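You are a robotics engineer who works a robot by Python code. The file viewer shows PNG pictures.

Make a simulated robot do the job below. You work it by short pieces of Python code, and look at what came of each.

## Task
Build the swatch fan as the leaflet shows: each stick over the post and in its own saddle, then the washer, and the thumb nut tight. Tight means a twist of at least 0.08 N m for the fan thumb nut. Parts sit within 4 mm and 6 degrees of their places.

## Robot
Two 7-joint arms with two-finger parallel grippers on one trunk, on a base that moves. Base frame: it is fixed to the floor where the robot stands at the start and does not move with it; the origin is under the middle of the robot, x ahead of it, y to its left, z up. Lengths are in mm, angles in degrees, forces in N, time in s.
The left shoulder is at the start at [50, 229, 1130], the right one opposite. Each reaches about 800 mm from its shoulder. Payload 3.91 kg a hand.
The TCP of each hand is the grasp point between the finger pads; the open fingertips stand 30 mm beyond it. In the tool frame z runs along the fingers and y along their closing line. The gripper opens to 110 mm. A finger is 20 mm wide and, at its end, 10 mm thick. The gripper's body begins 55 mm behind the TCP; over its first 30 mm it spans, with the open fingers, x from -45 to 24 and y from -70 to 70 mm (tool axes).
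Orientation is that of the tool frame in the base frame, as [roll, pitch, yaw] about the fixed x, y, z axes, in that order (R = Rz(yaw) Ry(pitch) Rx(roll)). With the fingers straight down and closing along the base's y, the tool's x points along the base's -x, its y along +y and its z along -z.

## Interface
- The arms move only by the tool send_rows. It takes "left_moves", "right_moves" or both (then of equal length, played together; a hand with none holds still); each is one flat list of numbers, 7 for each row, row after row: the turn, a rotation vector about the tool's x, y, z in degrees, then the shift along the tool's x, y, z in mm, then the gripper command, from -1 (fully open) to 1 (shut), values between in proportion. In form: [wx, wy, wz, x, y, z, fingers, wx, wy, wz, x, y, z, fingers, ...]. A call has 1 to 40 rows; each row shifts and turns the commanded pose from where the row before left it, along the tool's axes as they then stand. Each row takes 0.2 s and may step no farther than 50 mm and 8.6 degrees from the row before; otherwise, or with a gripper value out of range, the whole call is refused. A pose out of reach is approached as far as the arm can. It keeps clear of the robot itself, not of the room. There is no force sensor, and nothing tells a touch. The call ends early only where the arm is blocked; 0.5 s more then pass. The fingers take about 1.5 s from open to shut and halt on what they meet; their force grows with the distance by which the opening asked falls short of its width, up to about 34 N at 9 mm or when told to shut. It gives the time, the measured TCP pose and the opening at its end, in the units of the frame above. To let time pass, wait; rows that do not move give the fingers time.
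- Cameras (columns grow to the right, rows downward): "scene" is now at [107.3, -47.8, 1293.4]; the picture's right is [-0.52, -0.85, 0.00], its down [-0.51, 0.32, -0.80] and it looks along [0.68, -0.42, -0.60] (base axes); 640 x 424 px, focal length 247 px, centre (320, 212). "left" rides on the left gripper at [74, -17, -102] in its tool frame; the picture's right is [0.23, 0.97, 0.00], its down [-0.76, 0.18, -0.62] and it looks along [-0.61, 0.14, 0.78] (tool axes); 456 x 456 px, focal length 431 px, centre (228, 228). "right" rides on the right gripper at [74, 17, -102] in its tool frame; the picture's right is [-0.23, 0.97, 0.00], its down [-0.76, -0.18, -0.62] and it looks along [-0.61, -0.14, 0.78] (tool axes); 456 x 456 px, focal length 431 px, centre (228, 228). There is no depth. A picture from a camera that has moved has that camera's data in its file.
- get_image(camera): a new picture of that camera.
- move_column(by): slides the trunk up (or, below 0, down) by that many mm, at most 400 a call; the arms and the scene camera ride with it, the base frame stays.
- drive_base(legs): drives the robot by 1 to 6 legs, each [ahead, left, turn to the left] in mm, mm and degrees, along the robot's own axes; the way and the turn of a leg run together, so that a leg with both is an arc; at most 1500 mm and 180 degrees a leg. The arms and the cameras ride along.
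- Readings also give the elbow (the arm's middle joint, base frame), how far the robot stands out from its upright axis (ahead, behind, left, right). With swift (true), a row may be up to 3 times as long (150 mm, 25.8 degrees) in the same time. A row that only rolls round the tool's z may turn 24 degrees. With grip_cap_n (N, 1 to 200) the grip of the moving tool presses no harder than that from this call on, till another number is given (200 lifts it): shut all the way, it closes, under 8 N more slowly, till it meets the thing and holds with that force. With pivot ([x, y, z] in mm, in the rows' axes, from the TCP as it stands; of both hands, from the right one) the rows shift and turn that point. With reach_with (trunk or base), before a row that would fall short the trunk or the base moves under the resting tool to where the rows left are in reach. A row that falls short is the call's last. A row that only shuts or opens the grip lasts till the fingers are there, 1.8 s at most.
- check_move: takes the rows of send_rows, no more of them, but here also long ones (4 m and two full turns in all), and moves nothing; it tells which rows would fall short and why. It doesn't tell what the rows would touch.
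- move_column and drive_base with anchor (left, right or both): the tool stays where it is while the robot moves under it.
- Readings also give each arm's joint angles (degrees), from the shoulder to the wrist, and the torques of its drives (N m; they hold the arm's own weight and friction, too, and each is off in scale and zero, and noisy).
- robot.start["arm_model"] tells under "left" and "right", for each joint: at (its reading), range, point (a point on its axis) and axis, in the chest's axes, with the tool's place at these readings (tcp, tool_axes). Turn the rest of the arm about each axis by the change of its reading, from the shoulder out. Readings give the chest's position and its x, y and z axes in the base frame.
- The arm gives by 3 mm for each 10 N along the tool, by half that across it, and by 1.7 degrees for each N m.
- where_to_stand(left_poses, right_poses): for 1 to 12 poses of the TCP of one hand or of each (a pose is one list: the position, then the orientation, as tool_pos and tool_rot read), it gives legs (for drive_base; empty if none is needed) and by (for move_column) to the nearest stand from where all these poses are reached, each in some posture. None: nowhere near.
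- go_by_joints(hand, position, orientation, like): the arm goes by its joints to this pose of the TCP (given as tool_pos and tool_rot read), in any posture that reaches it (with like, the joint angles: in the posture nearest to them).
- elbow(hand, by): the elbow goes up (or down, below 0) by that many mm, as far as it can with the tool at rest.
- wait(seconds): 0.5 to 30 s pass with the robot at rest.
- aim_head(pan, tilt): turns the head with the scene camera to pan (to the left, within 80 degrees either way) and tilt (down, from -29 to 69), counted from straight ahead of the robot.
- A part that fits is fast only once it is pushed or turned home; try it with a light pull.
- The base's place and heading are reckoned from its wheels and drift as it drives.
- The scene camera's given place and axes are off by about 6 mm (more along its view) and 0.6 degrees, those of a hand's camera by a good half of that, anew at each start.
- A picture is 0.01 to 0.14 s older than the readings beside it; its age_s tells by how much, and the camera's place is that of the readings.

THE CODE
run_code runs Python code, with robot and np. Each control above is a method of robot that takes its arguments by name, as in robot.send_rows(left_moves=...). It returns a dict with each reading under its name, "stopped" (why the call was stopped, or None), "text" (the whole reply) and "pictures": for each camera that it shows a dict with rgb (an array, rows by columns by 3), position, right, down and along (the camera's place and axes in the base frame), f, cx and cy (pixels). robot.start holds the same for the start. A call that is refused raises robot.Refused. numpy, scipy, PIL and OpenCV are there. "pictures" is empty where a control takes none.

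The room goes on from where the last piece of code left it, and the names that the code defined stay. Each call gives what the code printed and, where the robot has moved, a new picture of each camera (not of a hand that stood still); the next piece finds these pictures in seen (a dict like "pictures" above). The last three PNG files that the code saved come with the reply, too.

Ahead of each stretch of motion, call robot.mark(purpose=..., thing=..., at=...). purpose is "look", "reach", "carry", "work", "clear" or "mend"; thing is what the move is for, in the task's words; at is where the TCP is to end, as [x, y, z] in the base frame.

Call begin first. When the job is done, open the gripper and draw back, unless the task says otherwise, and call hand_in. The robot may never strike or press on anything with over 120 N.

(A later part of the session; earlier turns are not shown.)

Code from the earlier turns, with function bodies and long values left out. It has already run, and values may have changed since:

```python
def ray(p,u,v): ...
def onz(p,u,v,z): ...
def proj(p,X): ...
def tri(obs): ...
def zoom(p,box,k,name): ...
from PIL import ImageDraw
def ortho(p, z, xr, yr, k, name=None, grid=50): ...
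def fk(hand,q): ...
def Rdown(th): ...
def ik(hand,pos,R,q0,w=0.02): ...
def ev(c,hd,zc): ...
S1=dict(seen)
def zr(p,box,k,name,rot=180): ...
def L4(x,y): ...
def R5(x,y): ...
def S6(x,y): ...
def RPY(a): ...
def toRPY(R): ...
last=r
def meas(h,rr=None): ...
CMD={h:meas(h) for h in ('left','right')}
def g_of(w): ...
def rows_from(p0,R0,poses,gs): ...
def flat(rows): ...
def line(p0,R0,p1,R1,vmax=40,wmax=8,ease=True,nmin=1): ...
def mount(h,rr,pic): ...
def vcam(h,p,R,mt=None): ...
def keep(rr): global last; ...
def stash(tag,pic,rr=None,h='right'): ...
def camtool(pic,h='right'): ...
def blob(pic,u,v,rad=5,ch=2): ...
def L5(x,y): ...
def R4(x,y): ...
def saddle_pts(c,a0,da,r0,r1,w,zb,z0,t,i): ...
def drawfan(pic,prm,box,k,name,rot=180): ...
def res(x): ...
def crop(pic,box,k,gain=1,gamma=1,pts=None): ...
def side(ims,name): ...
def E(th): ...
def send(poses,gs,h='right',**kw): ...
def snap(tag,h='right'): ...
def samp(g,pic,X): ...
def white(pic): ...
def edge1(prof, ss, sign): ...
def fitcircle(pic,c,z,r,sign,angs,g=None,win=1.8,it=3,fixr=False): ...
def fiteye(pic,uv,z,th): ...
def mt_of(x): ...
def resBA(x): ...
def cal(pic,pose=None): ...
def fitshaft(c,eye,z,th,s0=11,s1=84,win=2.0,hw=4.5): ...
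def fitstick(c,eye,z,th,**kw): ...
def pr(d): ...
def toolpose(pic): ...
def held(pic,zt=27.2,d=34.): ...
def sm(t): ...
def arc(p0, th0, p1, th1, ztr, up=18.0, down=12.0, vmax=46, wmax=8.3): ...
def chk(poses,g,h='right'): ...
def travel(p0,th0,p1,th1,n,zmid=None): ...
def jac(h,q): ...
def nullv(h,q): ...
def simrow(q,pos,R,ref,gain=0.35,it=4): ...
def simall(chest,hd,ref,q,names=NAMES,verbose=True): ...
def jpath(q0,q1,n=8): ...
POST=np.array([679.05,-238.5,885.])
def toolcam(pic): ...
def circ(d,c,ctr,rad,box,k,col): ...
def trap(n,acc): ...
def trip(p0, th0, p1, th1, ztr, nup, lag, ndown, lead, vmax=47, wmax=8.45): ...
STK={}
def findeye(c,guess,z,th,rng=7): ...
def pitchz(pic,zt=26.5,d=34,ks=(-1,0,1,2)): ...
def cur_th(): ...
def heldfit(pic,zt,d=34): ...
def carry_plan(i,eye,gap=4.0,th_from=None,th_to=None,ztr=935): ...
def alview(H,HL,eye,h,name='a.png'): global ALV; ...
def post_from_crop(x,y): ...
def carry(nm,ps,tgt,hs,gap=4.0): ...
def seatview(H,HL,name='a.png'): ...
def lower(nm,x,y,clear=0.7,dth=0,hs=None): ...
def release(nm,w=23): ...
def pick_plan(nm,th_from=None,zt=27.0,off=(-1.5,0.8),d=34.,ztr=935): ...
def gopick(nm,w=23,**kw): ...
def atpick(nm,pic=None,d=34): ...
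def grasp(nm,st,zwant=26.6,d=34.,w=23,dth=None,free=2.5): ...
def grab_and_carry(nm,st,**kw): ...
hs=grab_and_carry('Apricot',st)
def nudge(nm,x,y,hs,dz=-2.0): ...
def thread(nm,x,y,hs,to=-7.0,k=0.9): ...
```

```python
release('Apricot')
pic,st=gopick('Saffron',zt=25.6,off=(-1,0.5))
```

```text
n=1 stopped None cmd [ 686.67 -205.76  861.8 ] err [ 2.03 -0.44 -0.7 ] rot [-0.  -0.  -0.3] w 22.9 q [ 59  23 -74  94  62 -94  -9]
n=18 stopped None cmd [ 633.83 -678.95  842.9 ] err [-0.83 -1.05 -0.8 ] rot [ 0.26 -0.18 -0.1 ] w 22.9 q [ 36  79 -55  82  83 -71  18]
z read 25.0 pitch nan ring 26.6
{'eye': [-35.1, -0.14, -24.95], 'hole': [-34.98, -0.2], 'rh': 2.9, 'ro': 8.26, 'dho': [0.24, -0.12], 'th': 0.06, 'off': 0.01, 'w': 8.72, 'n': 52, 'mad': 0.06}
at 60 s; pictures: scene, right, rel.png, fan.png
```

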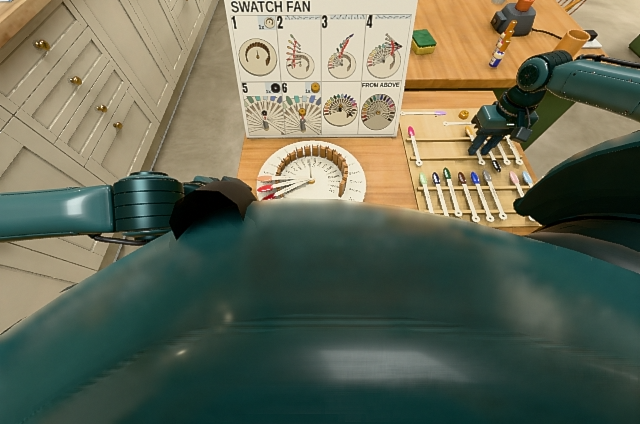

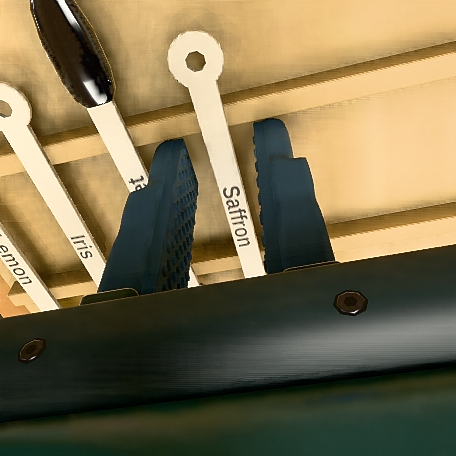

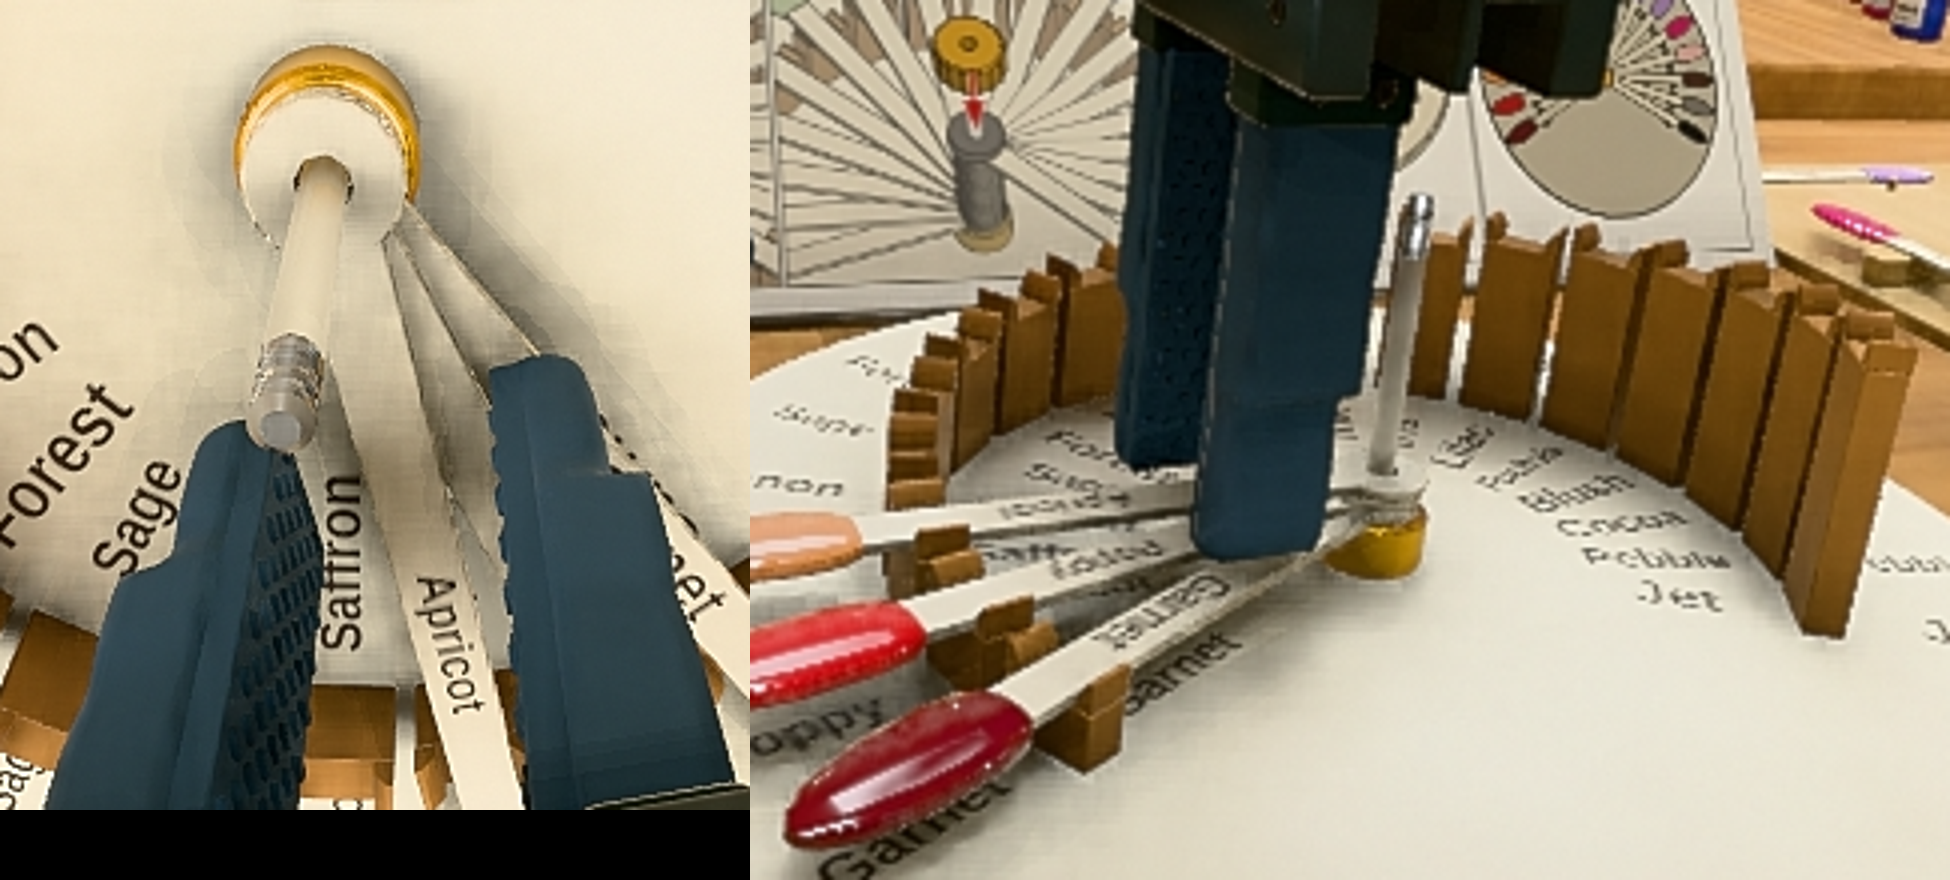

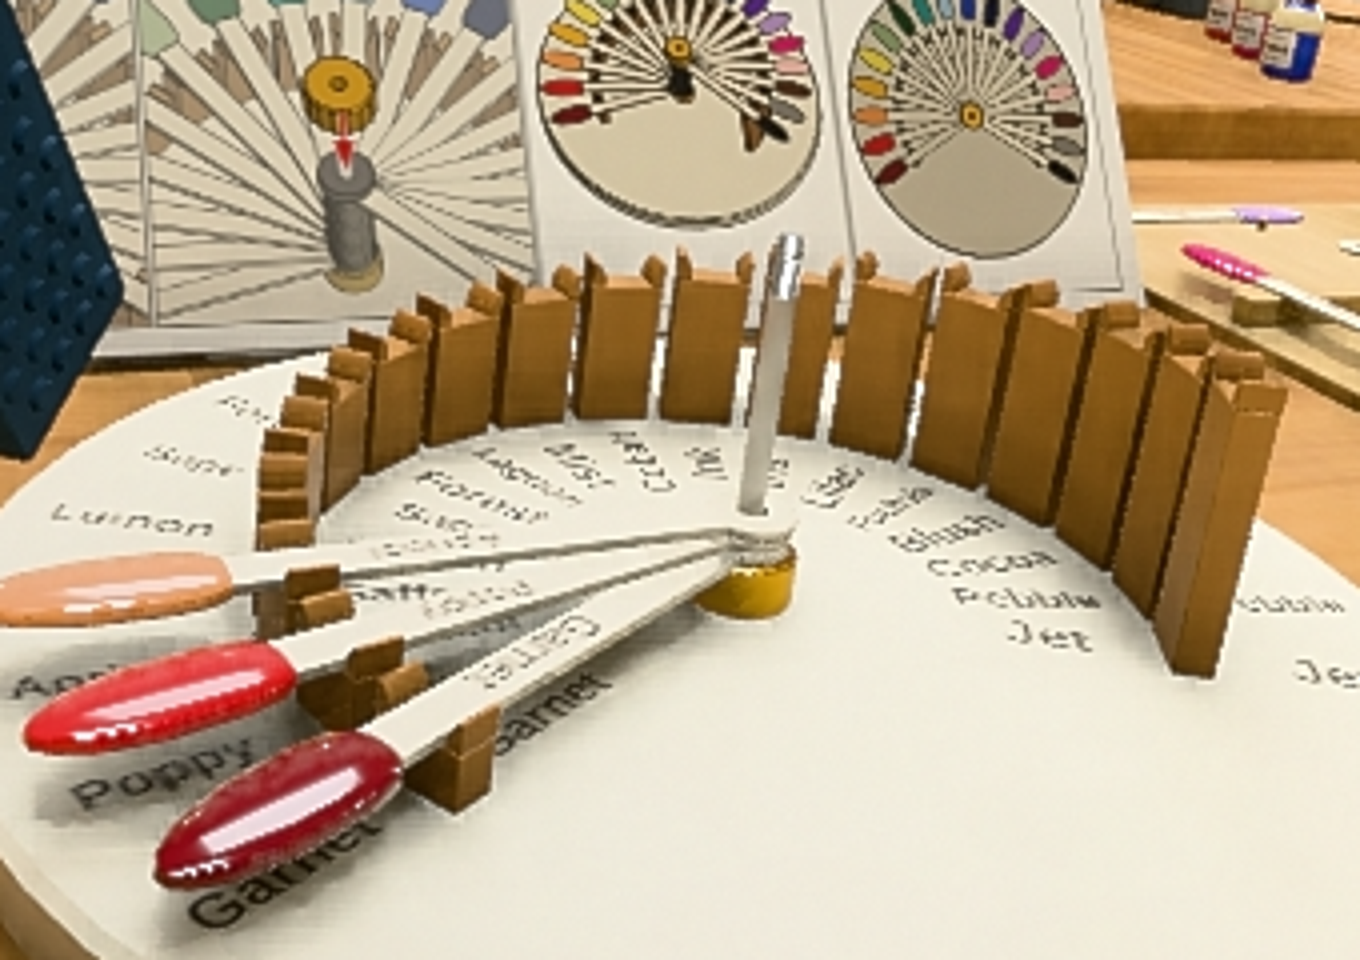

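```python
def zest(nm,pic,d=34,closed=False):
    z=pic['rd'][0][2]-STK[nm][0][2]+0.15;zs=[z]
    try:
        es,zp,zr_=pitchz(pic,z,d,ks=(-2,-1,0,1,2))
        zs.append(zr_-0.5)
        if not closed and np.isfinite(zp) and abs(zp-z)<3: zs.append(zp)
        print('z read %.1f pitch %.1f ring %.1f'%(z,zp,zr_))
    except Exception as ex: print('z read',z)
    return float(np.mean(zs))
def atpick(nm,pic=None,d=34):
    pic=pic or snap(nm+'_down');z=zest(nm,pic,d)
    c=toolcam(pic);st=fitstick(c,findeye(c,[-d,0],-z,0)[0],-z,0);pr(st)
    return pic,st
def grasp(nm,st,zwant=26.5,d=34.,w=23,dth=None,free=3):
    th0=cur_th();p0=CMD['right'][0];z=-st['eye'][2]
    dth=st['th'] if dth is None else dth
    g=st['eye']+d*E(dth)
    if abs(g[0])<free: g[0]=0
    tgt=p0+g[0]*E(th0)+g[1]*E(th0+90)+[0,0,zwant-z]
    R_=Rdown(th0+dth)
    robot.mark(purpose="reach",thing=nm+" stick",at=list(map(float,tgt)))
    if abs(g[1])<1.0 and g[0]==0 and abs(dth)<1 and 25.3<z<27.5: r=send([CMD['right']],1,grip_cap_n=18);z1=z
    else: r=send([(tgt,R_),(tgt,R_)],[g_of(w),1],grip_cap_n=18);z1=zwant
    pic=snap(nm+'_closed')
    z=(z1+zest(nm,pic,d,True))/2
    hs=heldfit(pic,z,d)
    ok=7.0<r['right_width']<8.6 and abs(hs['eye'][1])<1 and 24<z<28.6 and abs(hs['ro']-8.35)<0.3
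    print('grip ok',ok)
    return hs,ok
pic,st=atpick('Saffron')
hs=grab_and_carry('Saffron',st)
```

```text
z read 25.0 pitch nan ring 26.6
{'eye': [-34.95, -0.22, -25.51], 'hole': [-34.82, -0.28], 'rh': 2.91, 'ro': 8.29, 'dho': [0.25, -0.12], 'th': 0.08, 'off': -0.01, 'w': 8.74, 'n': 51, 'mad': 0.06}
n=1 stopped None cmd [ 633.83 -678.95  842.9 ] err [-0.93 -0.85 -1.  ] rot [ 0.16 -0.15  0.  ] w 8.1 q [ 36  79 -55  82  83 -71  18]
z read 24.8 pitch nan ring 25.8
{'eye': [-34.8, 0.23, -25.28], 'hole': [-34.65, 0.17], 'rh': 2.93, 'ro': 8.32, 'dho': [0.3, -0.12], 'th': -0.61, 'off': 0.08, 'w': 8.77, 'n': 15, 'mad': 0.04}
grip ok True
n=15 stopped None cmd [ 696.44 -208.36  915.53] err [0.66 0.16 0.27] rot [ 0.04 -0.14 -0.  ] w 8.1 q [  63   24  -70   96   66 -100    5]
expected post outline centre in crop [345. 548.]
at 65 s; pictures: scene, right, a.png
```

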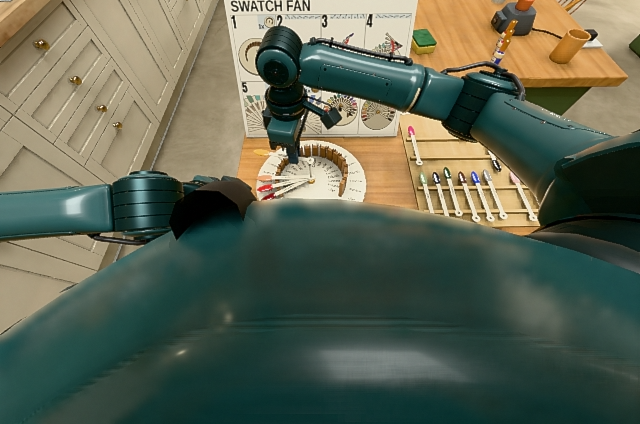

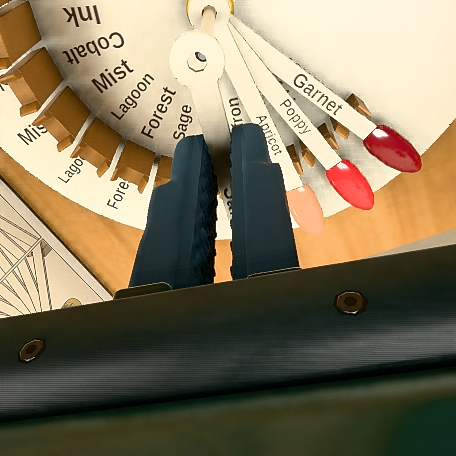

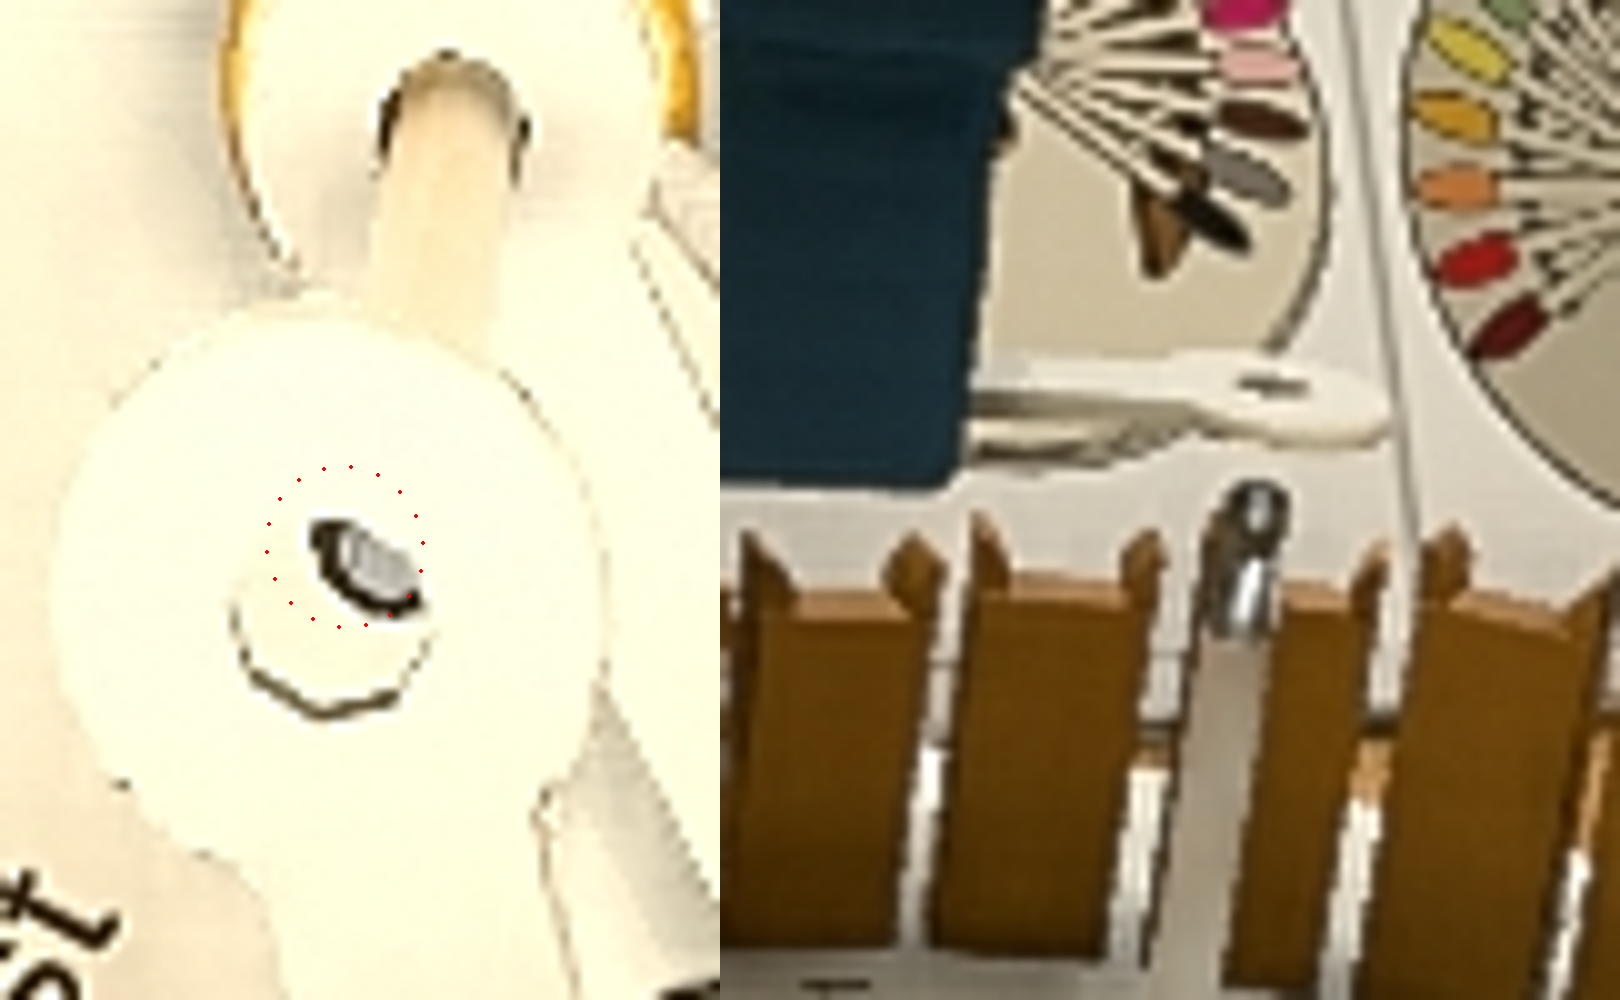

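```python
thread('Saffron',388,546,hs,k=1.0)
```

```text
post - eye [0.23 1.31]
n=4 stopped None cmd [ 695.41 -207.51  904.25] err [ 1.39 -1.29  0.95] rot [ 0.04 -0.14 -0.1 ] w 8.1 q [ 62  24 -71  95  65 -99   5]
expected post outline centre in crop [323. 663.]
at 66 s; pictures: scene, right, a.png
```

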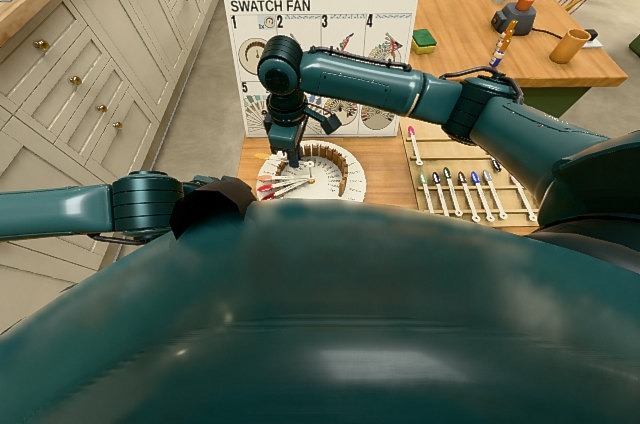

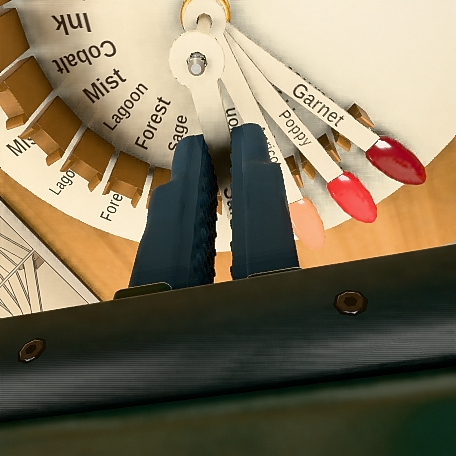

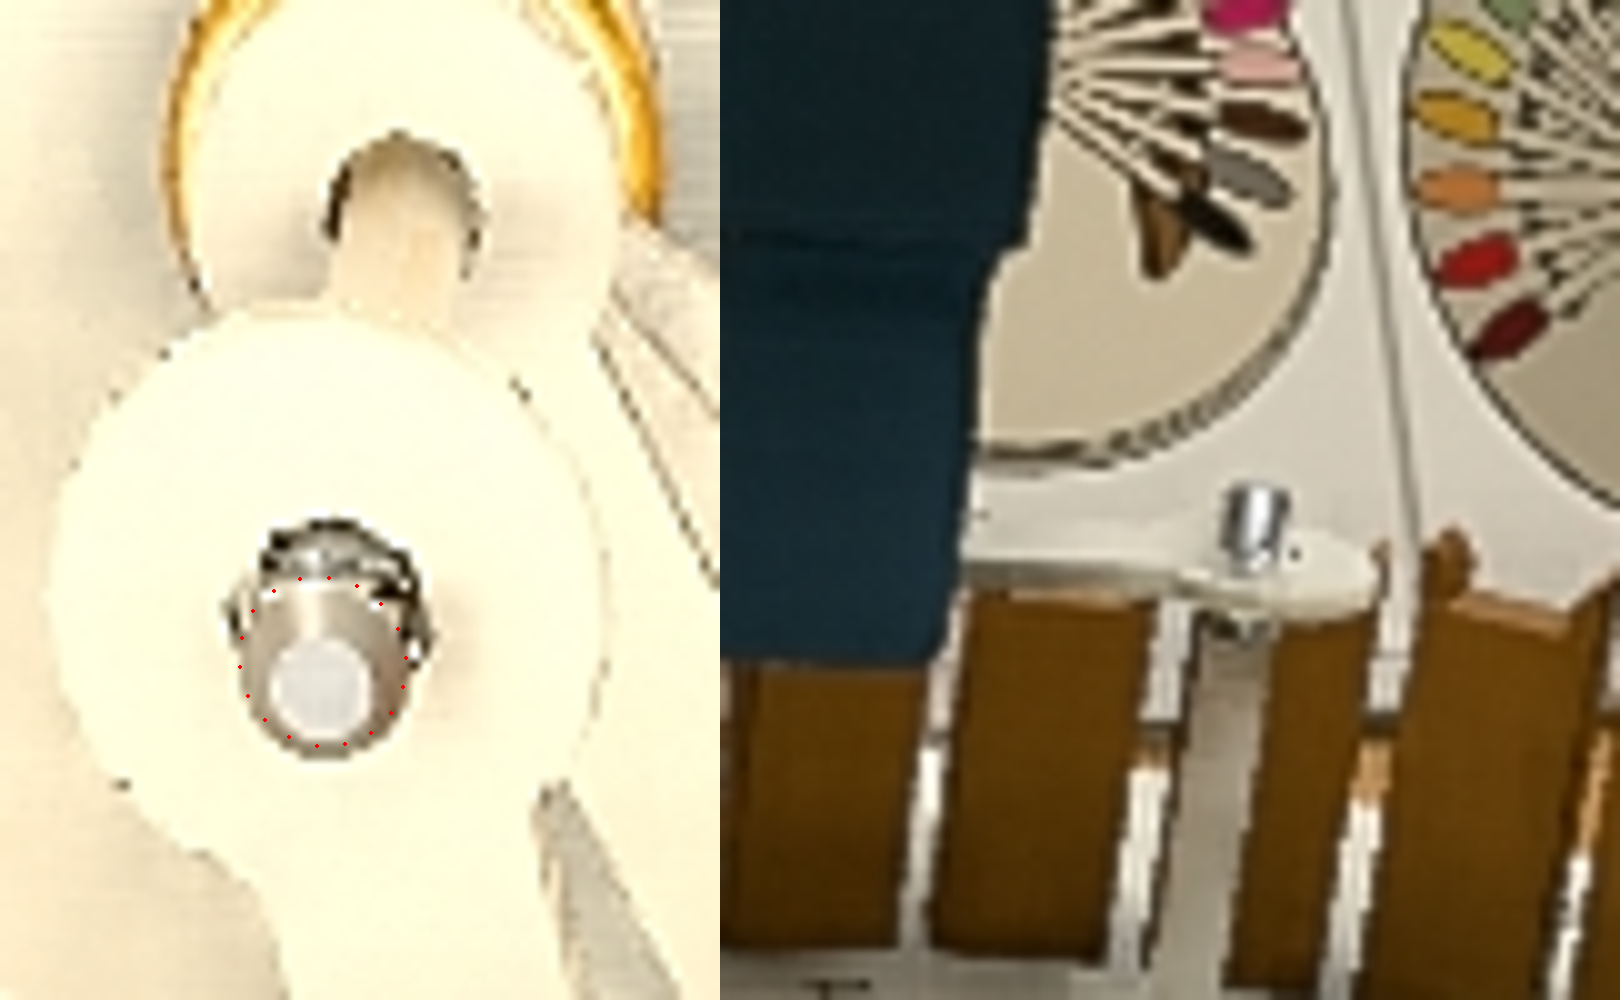

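```python
H,HL=lower('Saffron',325,673,clear=0.7)
release('Saffron')
pic,st=gopick('Lemon',zt=26.2,off=(-0.7,0.5))
```

```text
post - eye [ 0.28 -0.01]
n=4 stopped None cmd [ 695.53 -207.32  863.13] err [ 1.67 -0.48  1.07] rot [ 0.04 -0.14 -0.1 ] w 8.1 q [ 59  23 -73  92  62 -94   4]
n=1 stopped None cmd [ 695.53 -207.32  863.13] err [ 1.67 -0.58  1.07] rot [ 0.09 -0.05 -0.1 ] w 22.9 q [ 59  23 -73  92  62 -94   3]
n=19 stopped None cmd [ 606.58 -770.03  843.5 ] err [ 1.12  0.53 -0.3 ] rot [0.06 0.19 0.1 ] w 22.8 q [ 35  80 -55  66  90 -70   0]
z read 26.1 pitch 26.5 ring 25.8
{'eye': [-36.12, -1.57, -25.94], 'hole': [-35.99, -1.63], 'rh': 2.91, 'ro': 8.37, 'dho': [0.25, -0.13], 'th': -0.09, 'off': 0.03, 'w': 8.73, 'n': 50, 'mad': 0.05}
at 72 s; pictures: scene, right, a.png, rel.png, fan.png
```

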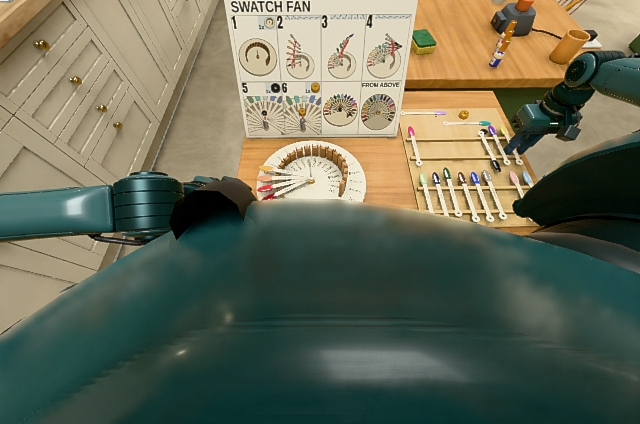

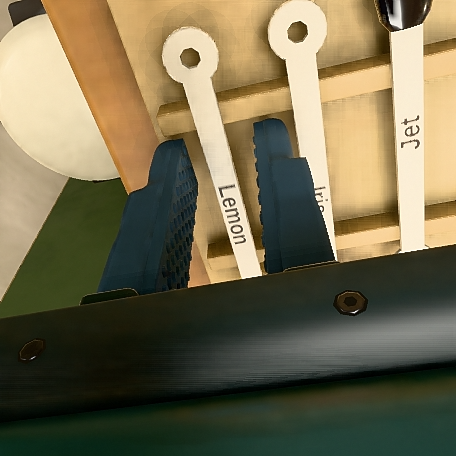

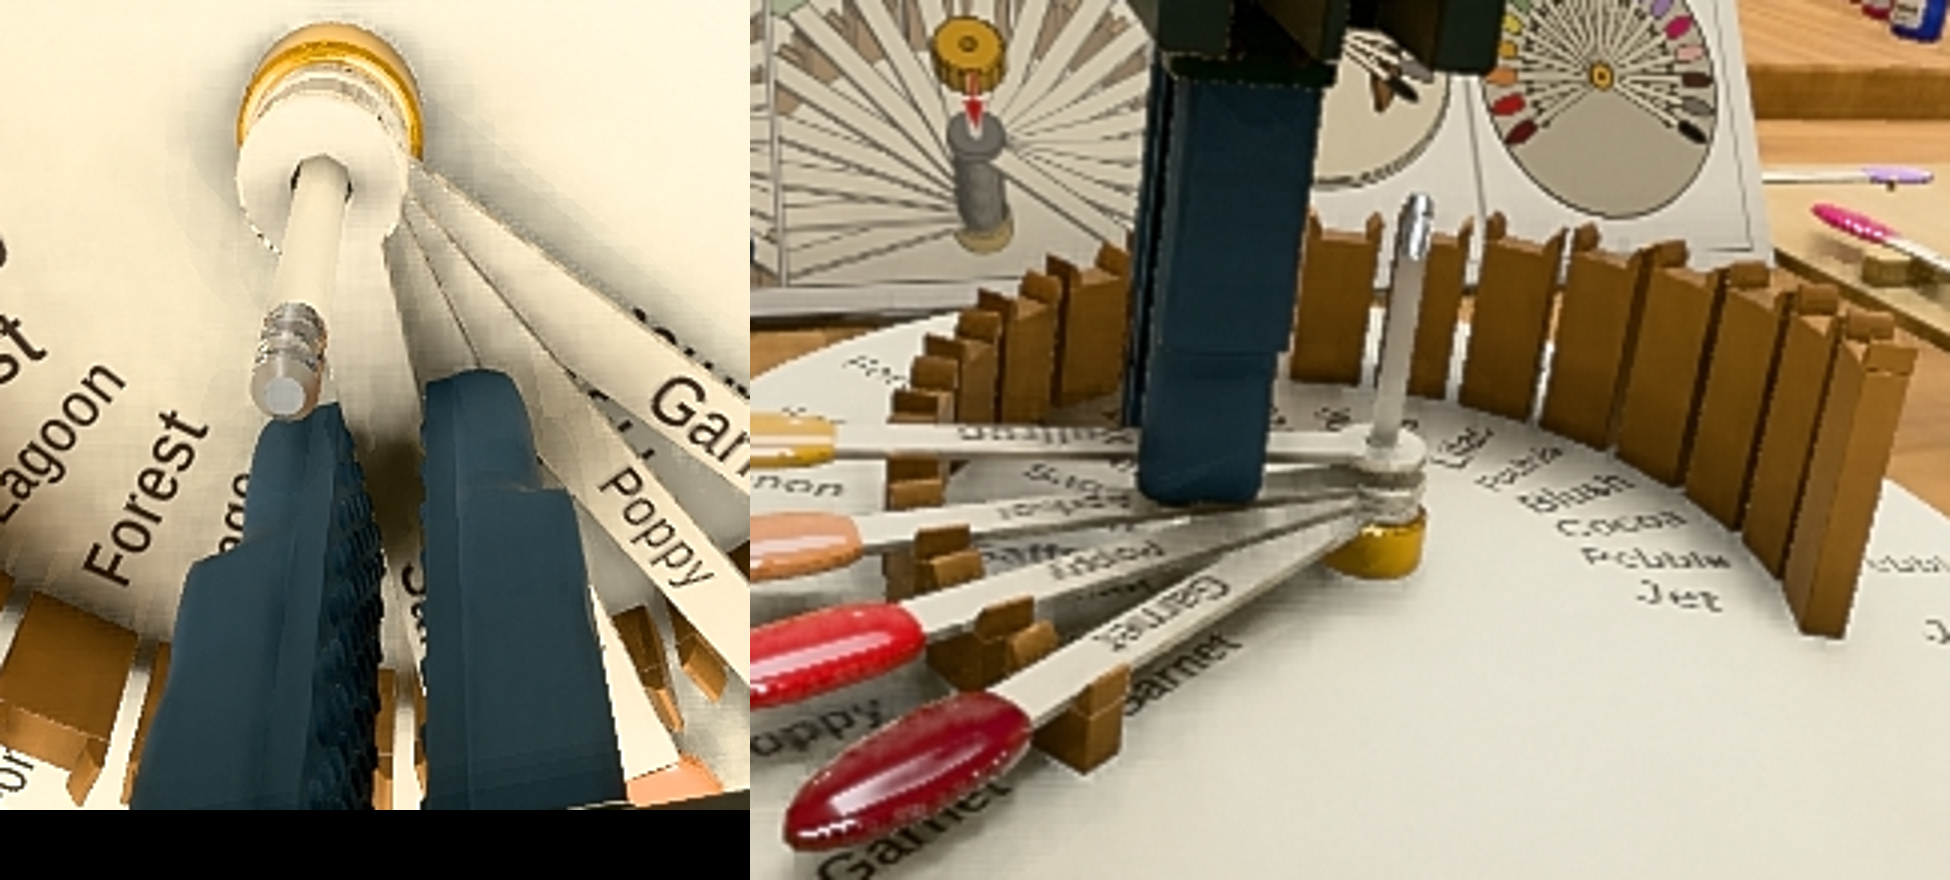

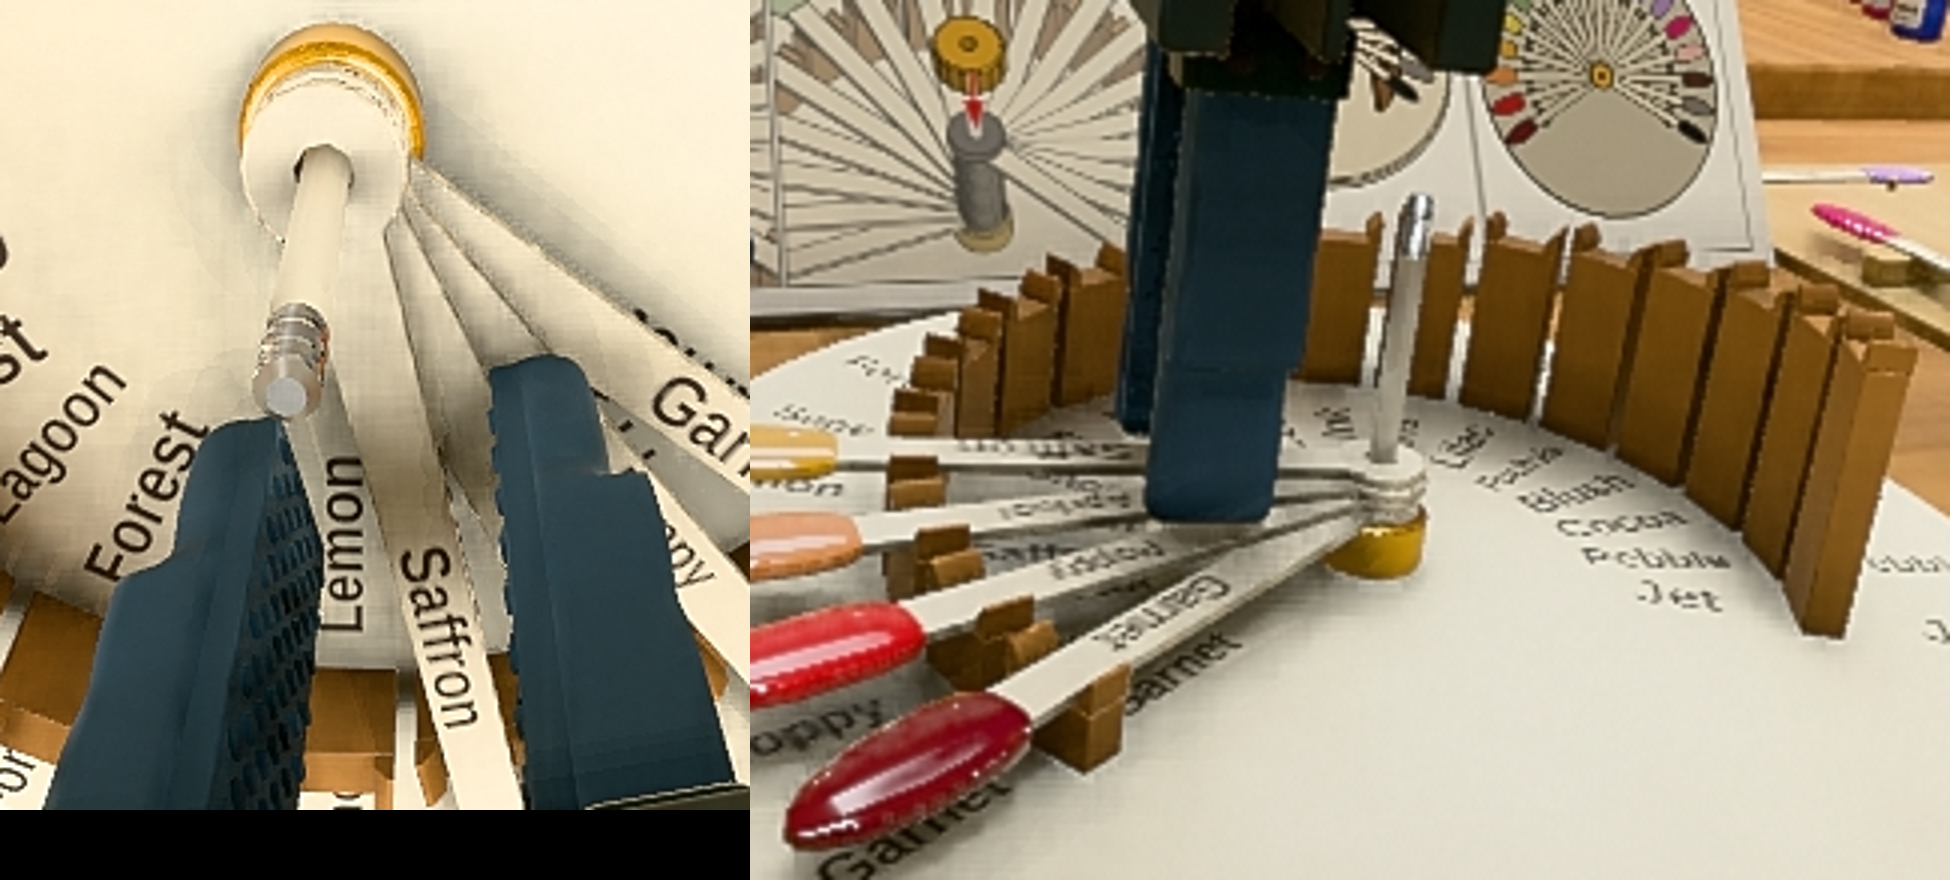

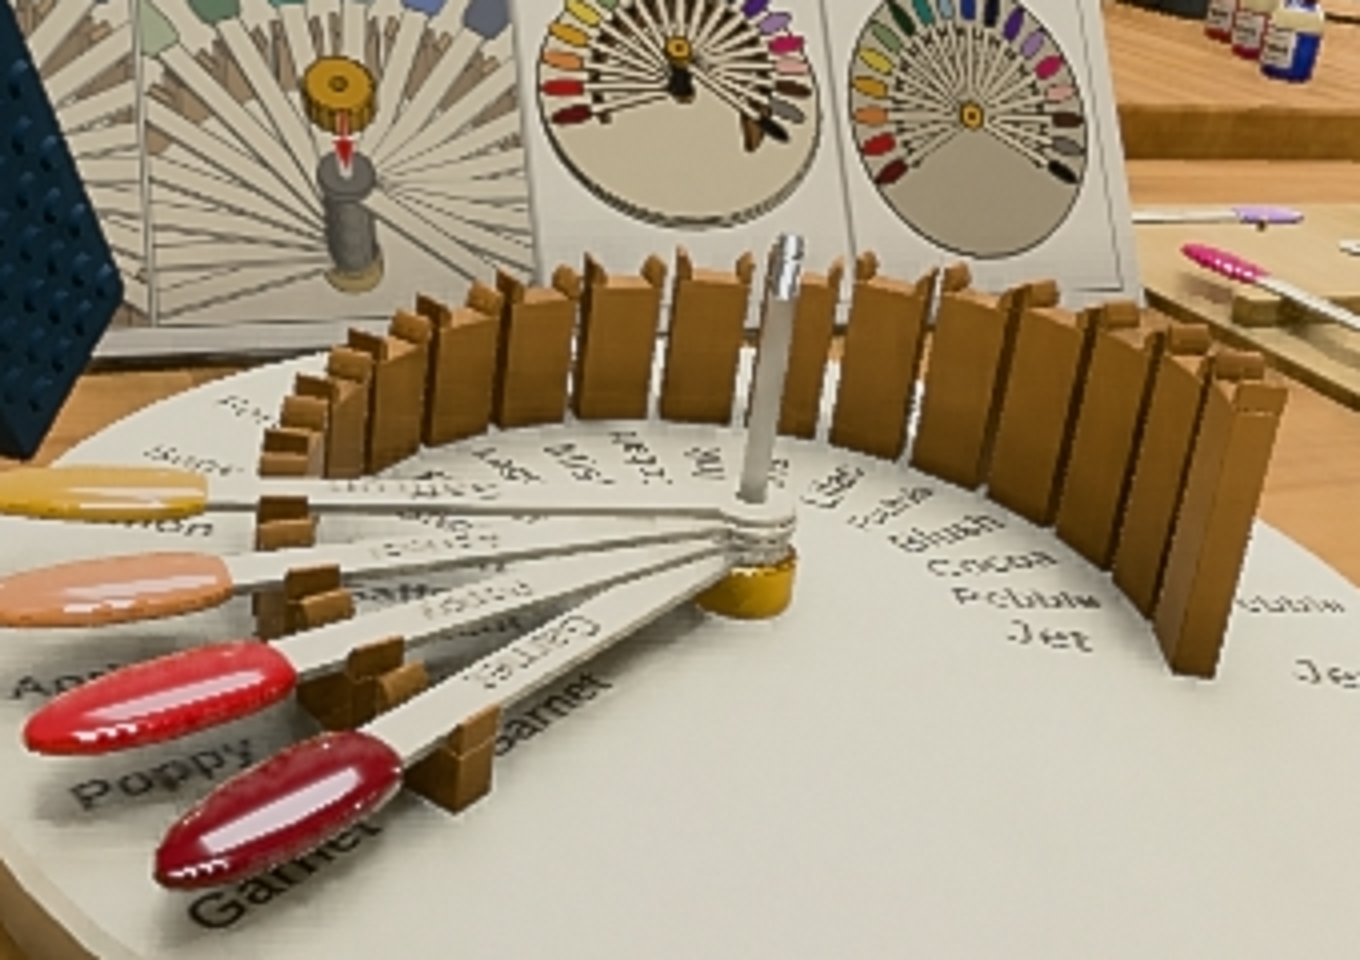

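```python
POST=np.array([678.3,-237.9,885.])
def alview(H,HL,eye,h,name='a.png'):
    c=toolcam(H);uv=proj(c,eye);box=np.array([int(uv[0])-30,int(uv[1])-35,int(uv[0])+30,int(uv[1])+30]);k=10
    im=crop(H,tuple(box),k);d=ImageDraw.Draw(im)
    ctr=np.array(eye)-[0,0,1.25+h+0.9]
    pts=[tuple((proj(c,ctr+2.4*E(a))+.5-box[:2])*k) for a in range(0,361,10)]
    for p_ in pts[::2]: d.ellipse([p_[0]-1.5,p_[1]-1.5,p_[0]+1.5,p_[1]+1.5],fill=(255,0,0))
    uvc=proj(c,ctr);print('gap %.1f expected post outline centre in crop'%h,np.round((uvc+.5-box[:2])*k))
    side([im,crop(HL,(180,205,230,270),10).rotate(180)],name)
    global ALV; ALV=(c,box,k,ctr)
def seatview(H,HL,name='a.png'):
    side([crop(H,(110,0,340,280),2),crop(HL,(70,90,370,277),3).rotate(180)],name)
def release(nm,w=23):
    robot.mark(purpose="clear",thing=nm+" stick",at=list(map(float,CMD['right'][0])))
    r=send([CMD['right']],g_of(w))
    H=snap(nm+'_rel');HL=snap(nm+'_rel','left');seatview(H,HL,'a.png');return H,HL
def gopick(nm,w=23,d=34,**kw):
    ps,tgt=pick_plan(nm,d=d,**kw);t=chk(ps,g_of(w))
    if 'every row' not in t: print(t);return None,None
    robot.mark(purpose="reach",thing=nm+" stick",at=list(map(float,tgt)))
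    send(ps,g_of(w))
    return atpick(nm,d=d)
hs=grab_and_carry('Lemon',st)
```

```text
n=2 stopped None cmd [ 606.11 -771.58  844.06] err [ 0.09 -0.02  1.14] rot [-0.1   0.03 -0.31] w 8.1 q [ 35  80 -55  66  90 -70   0]
z read 28.1 pitch 28.1 ring 26.9
{'eye': [-35.95, 0.19, -26.86], 'hole': [-35.86, 0.15], 'rh': 2.93, 'ro': 8.34, 'dho': [0.17, -0.08], 'th': -0.55, 'off': 0.11, 'w': 8.73, 'n': 16, 'mad': 0.04}
grip ok True
n=17 stopped None cmd [ 703.23 -212.    917.11] err [ 2.17 -0.4  -0.11] rot [ 0.   0.  -0.2] w 8.0 q [  62   23  -68   94   65 -101   17]
gap 3.9 expected post outline centre in crop [326. 299.]
at 77 s; pictures: scene, right, a.png
```

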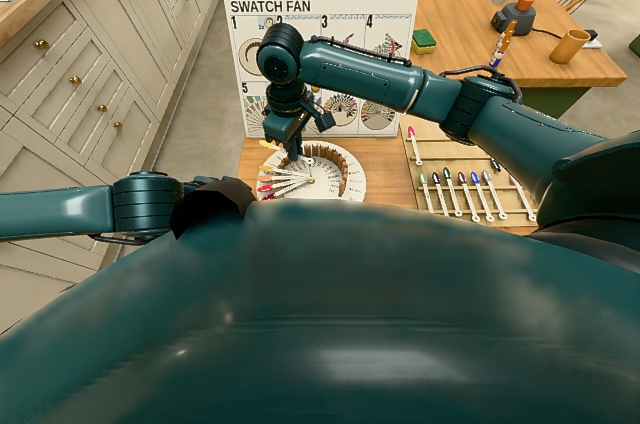

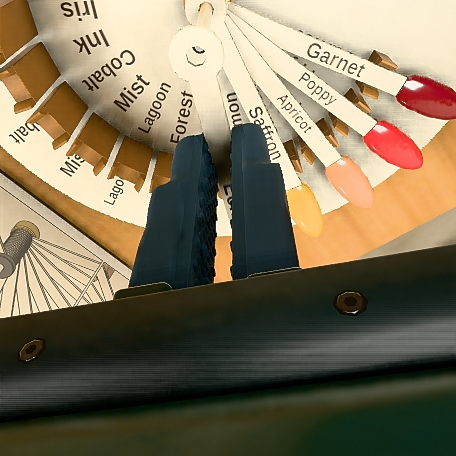

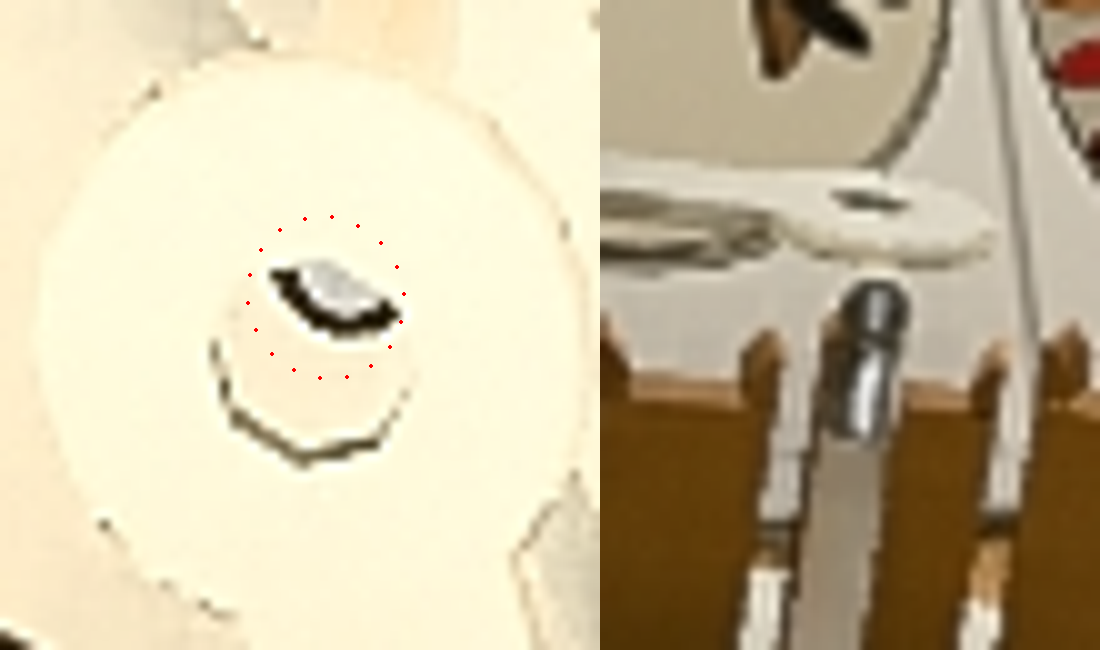

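```python
thread('Lemon',348,260,hs,k=1.0)
```

```text
post - eye [-0.96  0.98]
n=4 stopped None cmd [ 701.86 -212.02  906.22] err [ 1.24 -0.58  0.38] rot [ 0.   0.  -0.2] w 8.0 q [ 62  23 -70  94  65 -99  18]
gap -6.5 expected post outline centre in crop [304. 408.]
at 78 s; pictures: scene, right, a.png
```

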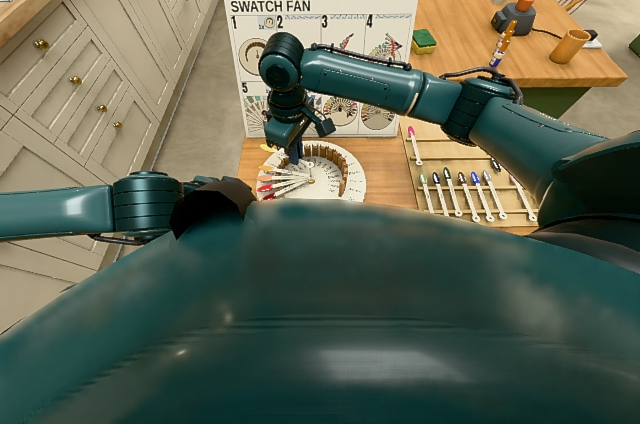

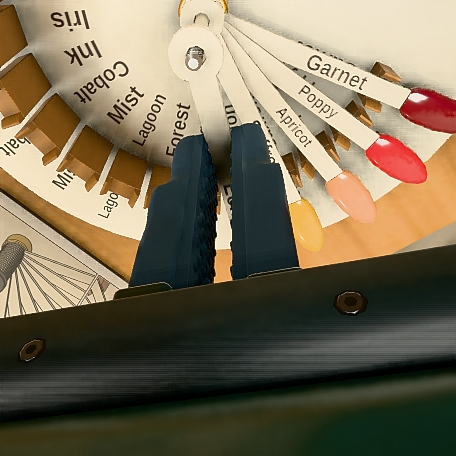

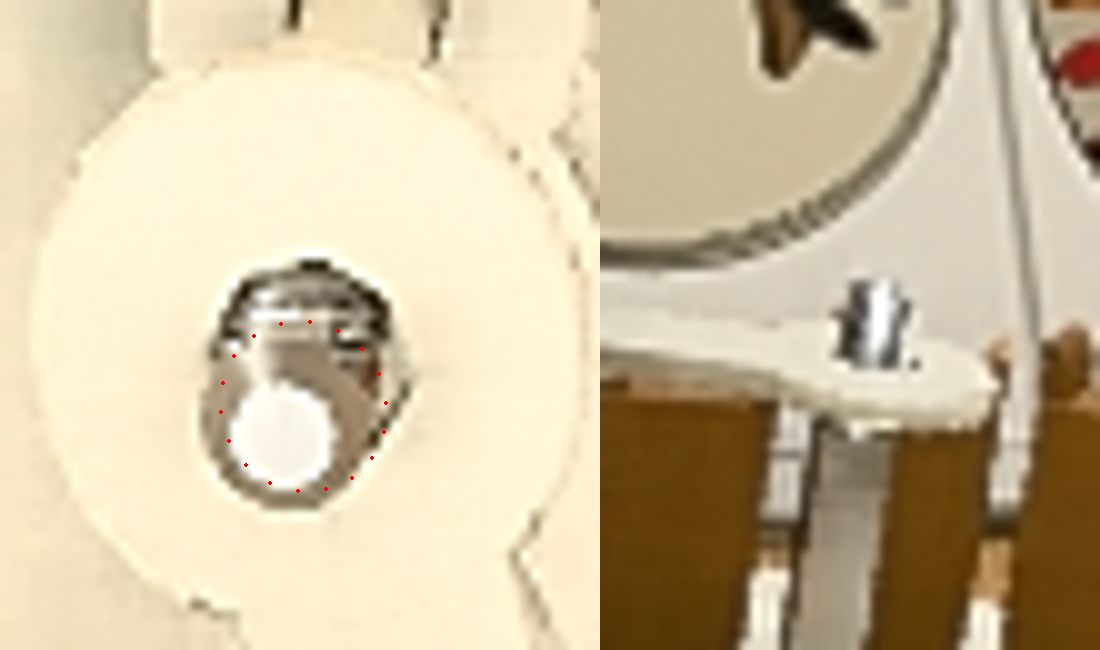

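```python
H,HL=lower('Lemon',285,424,clear=0.6)
release('Lemon')
c1=cal(S1['right'])
refs=[(R5(464,300),'Poppy'),(R5(585,306),'Apricot'),(R5(828,320),'Saffron')]
for uv,nm in refs: print(nm,onz(c1,*uv,817.3)-STK[nm][0],np.linalg.norm(onz(c1,*uv,817.3)-STK[nm][0]))
tipoff=np.mean([onz(c1,*uv,817.3)-STK[nm][0] for uv,nm in refs],0);print(tipoff,np.degrees(np.arctan2(tipoff[1],tipoff[0])))
for nm,uv in dict(Sage=(190,875),Ink=(333,885),Forest=(472,829),Cocoa=(625,904),Cobalt=(770,914),Pebble=(911,896),Blush=(1212,945),Fuchsia=(223,285)).items():
    e=onz(c1,*R5(*uv),817.3)-tipoff
    sh=fitshaft(c1,e,817.3,-17,s0=50,s1=88,win=2.5)
    print(nm,e,sh and (round(sh['th'],1),round(sh['off'],1),sh['n']));STK[nm]=(e,-17)
STK['Mist']=(STK['Blush'][0]+32*E(-107),-17)
sc=S1['scene'];im=ortho(sc,822,(400,860),(-860,-440),2,grid=0);d=ImageDraw.Draw(im)
for nm,(e,t_) in STK.items():
    x,y=(-440-e[1])*2,(860-e[0])*2;d.ellipse([x-3,y-3,x+3,y+3],outline=(255,0,0))
im.save('b.png')
```

```text
post - eye [ 0.31 -0.65]
n=4 stopped None cmd [ 702.4  -212.2   865.81] err [1.   1.2  1.19] rot [-0.07 -0.21 -0.3 ] w 8.0 q [ 59  23 -72  91  61 -94  16]
n=1 stopped None cmd [ 702.4  -212.2   865.81] err [ 0.    0.8  -0.01] rot [ 0.01 -0.28 -0.3 ] w 23.4 q [ 59  23 -72  91  61 -94  16]
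Poppy [124.55 -36.4    0.  ] 129.76261607166762
Apricot [124.79 -36.71   0.  ] 130.07455342417896
Saffron [124.71 -36.93   0.  ] 130.05958478790373
[124.68 -36.68   0.  ] -16.39263092778853
Sage [ 496.23 -470.75  817.3 ] (np.float64(-16.8), np.float64(1.2), 52)
Ink [ 486.98 -500.88  817.3 ] (np.float64(-17.4), np.float64(1.5), 50)
Forest [ 492.14 -534.68  817.3 ] (np.float64(-17.7), np.float64(3.0), 51)
Cocoa [ 468.54 -562.02  817.3 ] (np.float64(-16.8), np.float64(0.8), 47)
Cobalt [ 459.34 -592.11  817.3 ] (np.float64(-17.2), np.float64(1.0), 43)
Pebble [ 456.05 -623.87  817.3 ] (np.float64(-16.7), np.float64(0.6), 45)
Blush [ 431.49 -682.76  817.3 ] (np.float64(-17.3), np.float64(0.0), 17)
Fuchsia [ 649.09 -516.87  817.3 ] (np.float64(-17.3), np.float64(1.1), 50)
at 80 s; pictures: scene, right, a.png, b.png
```

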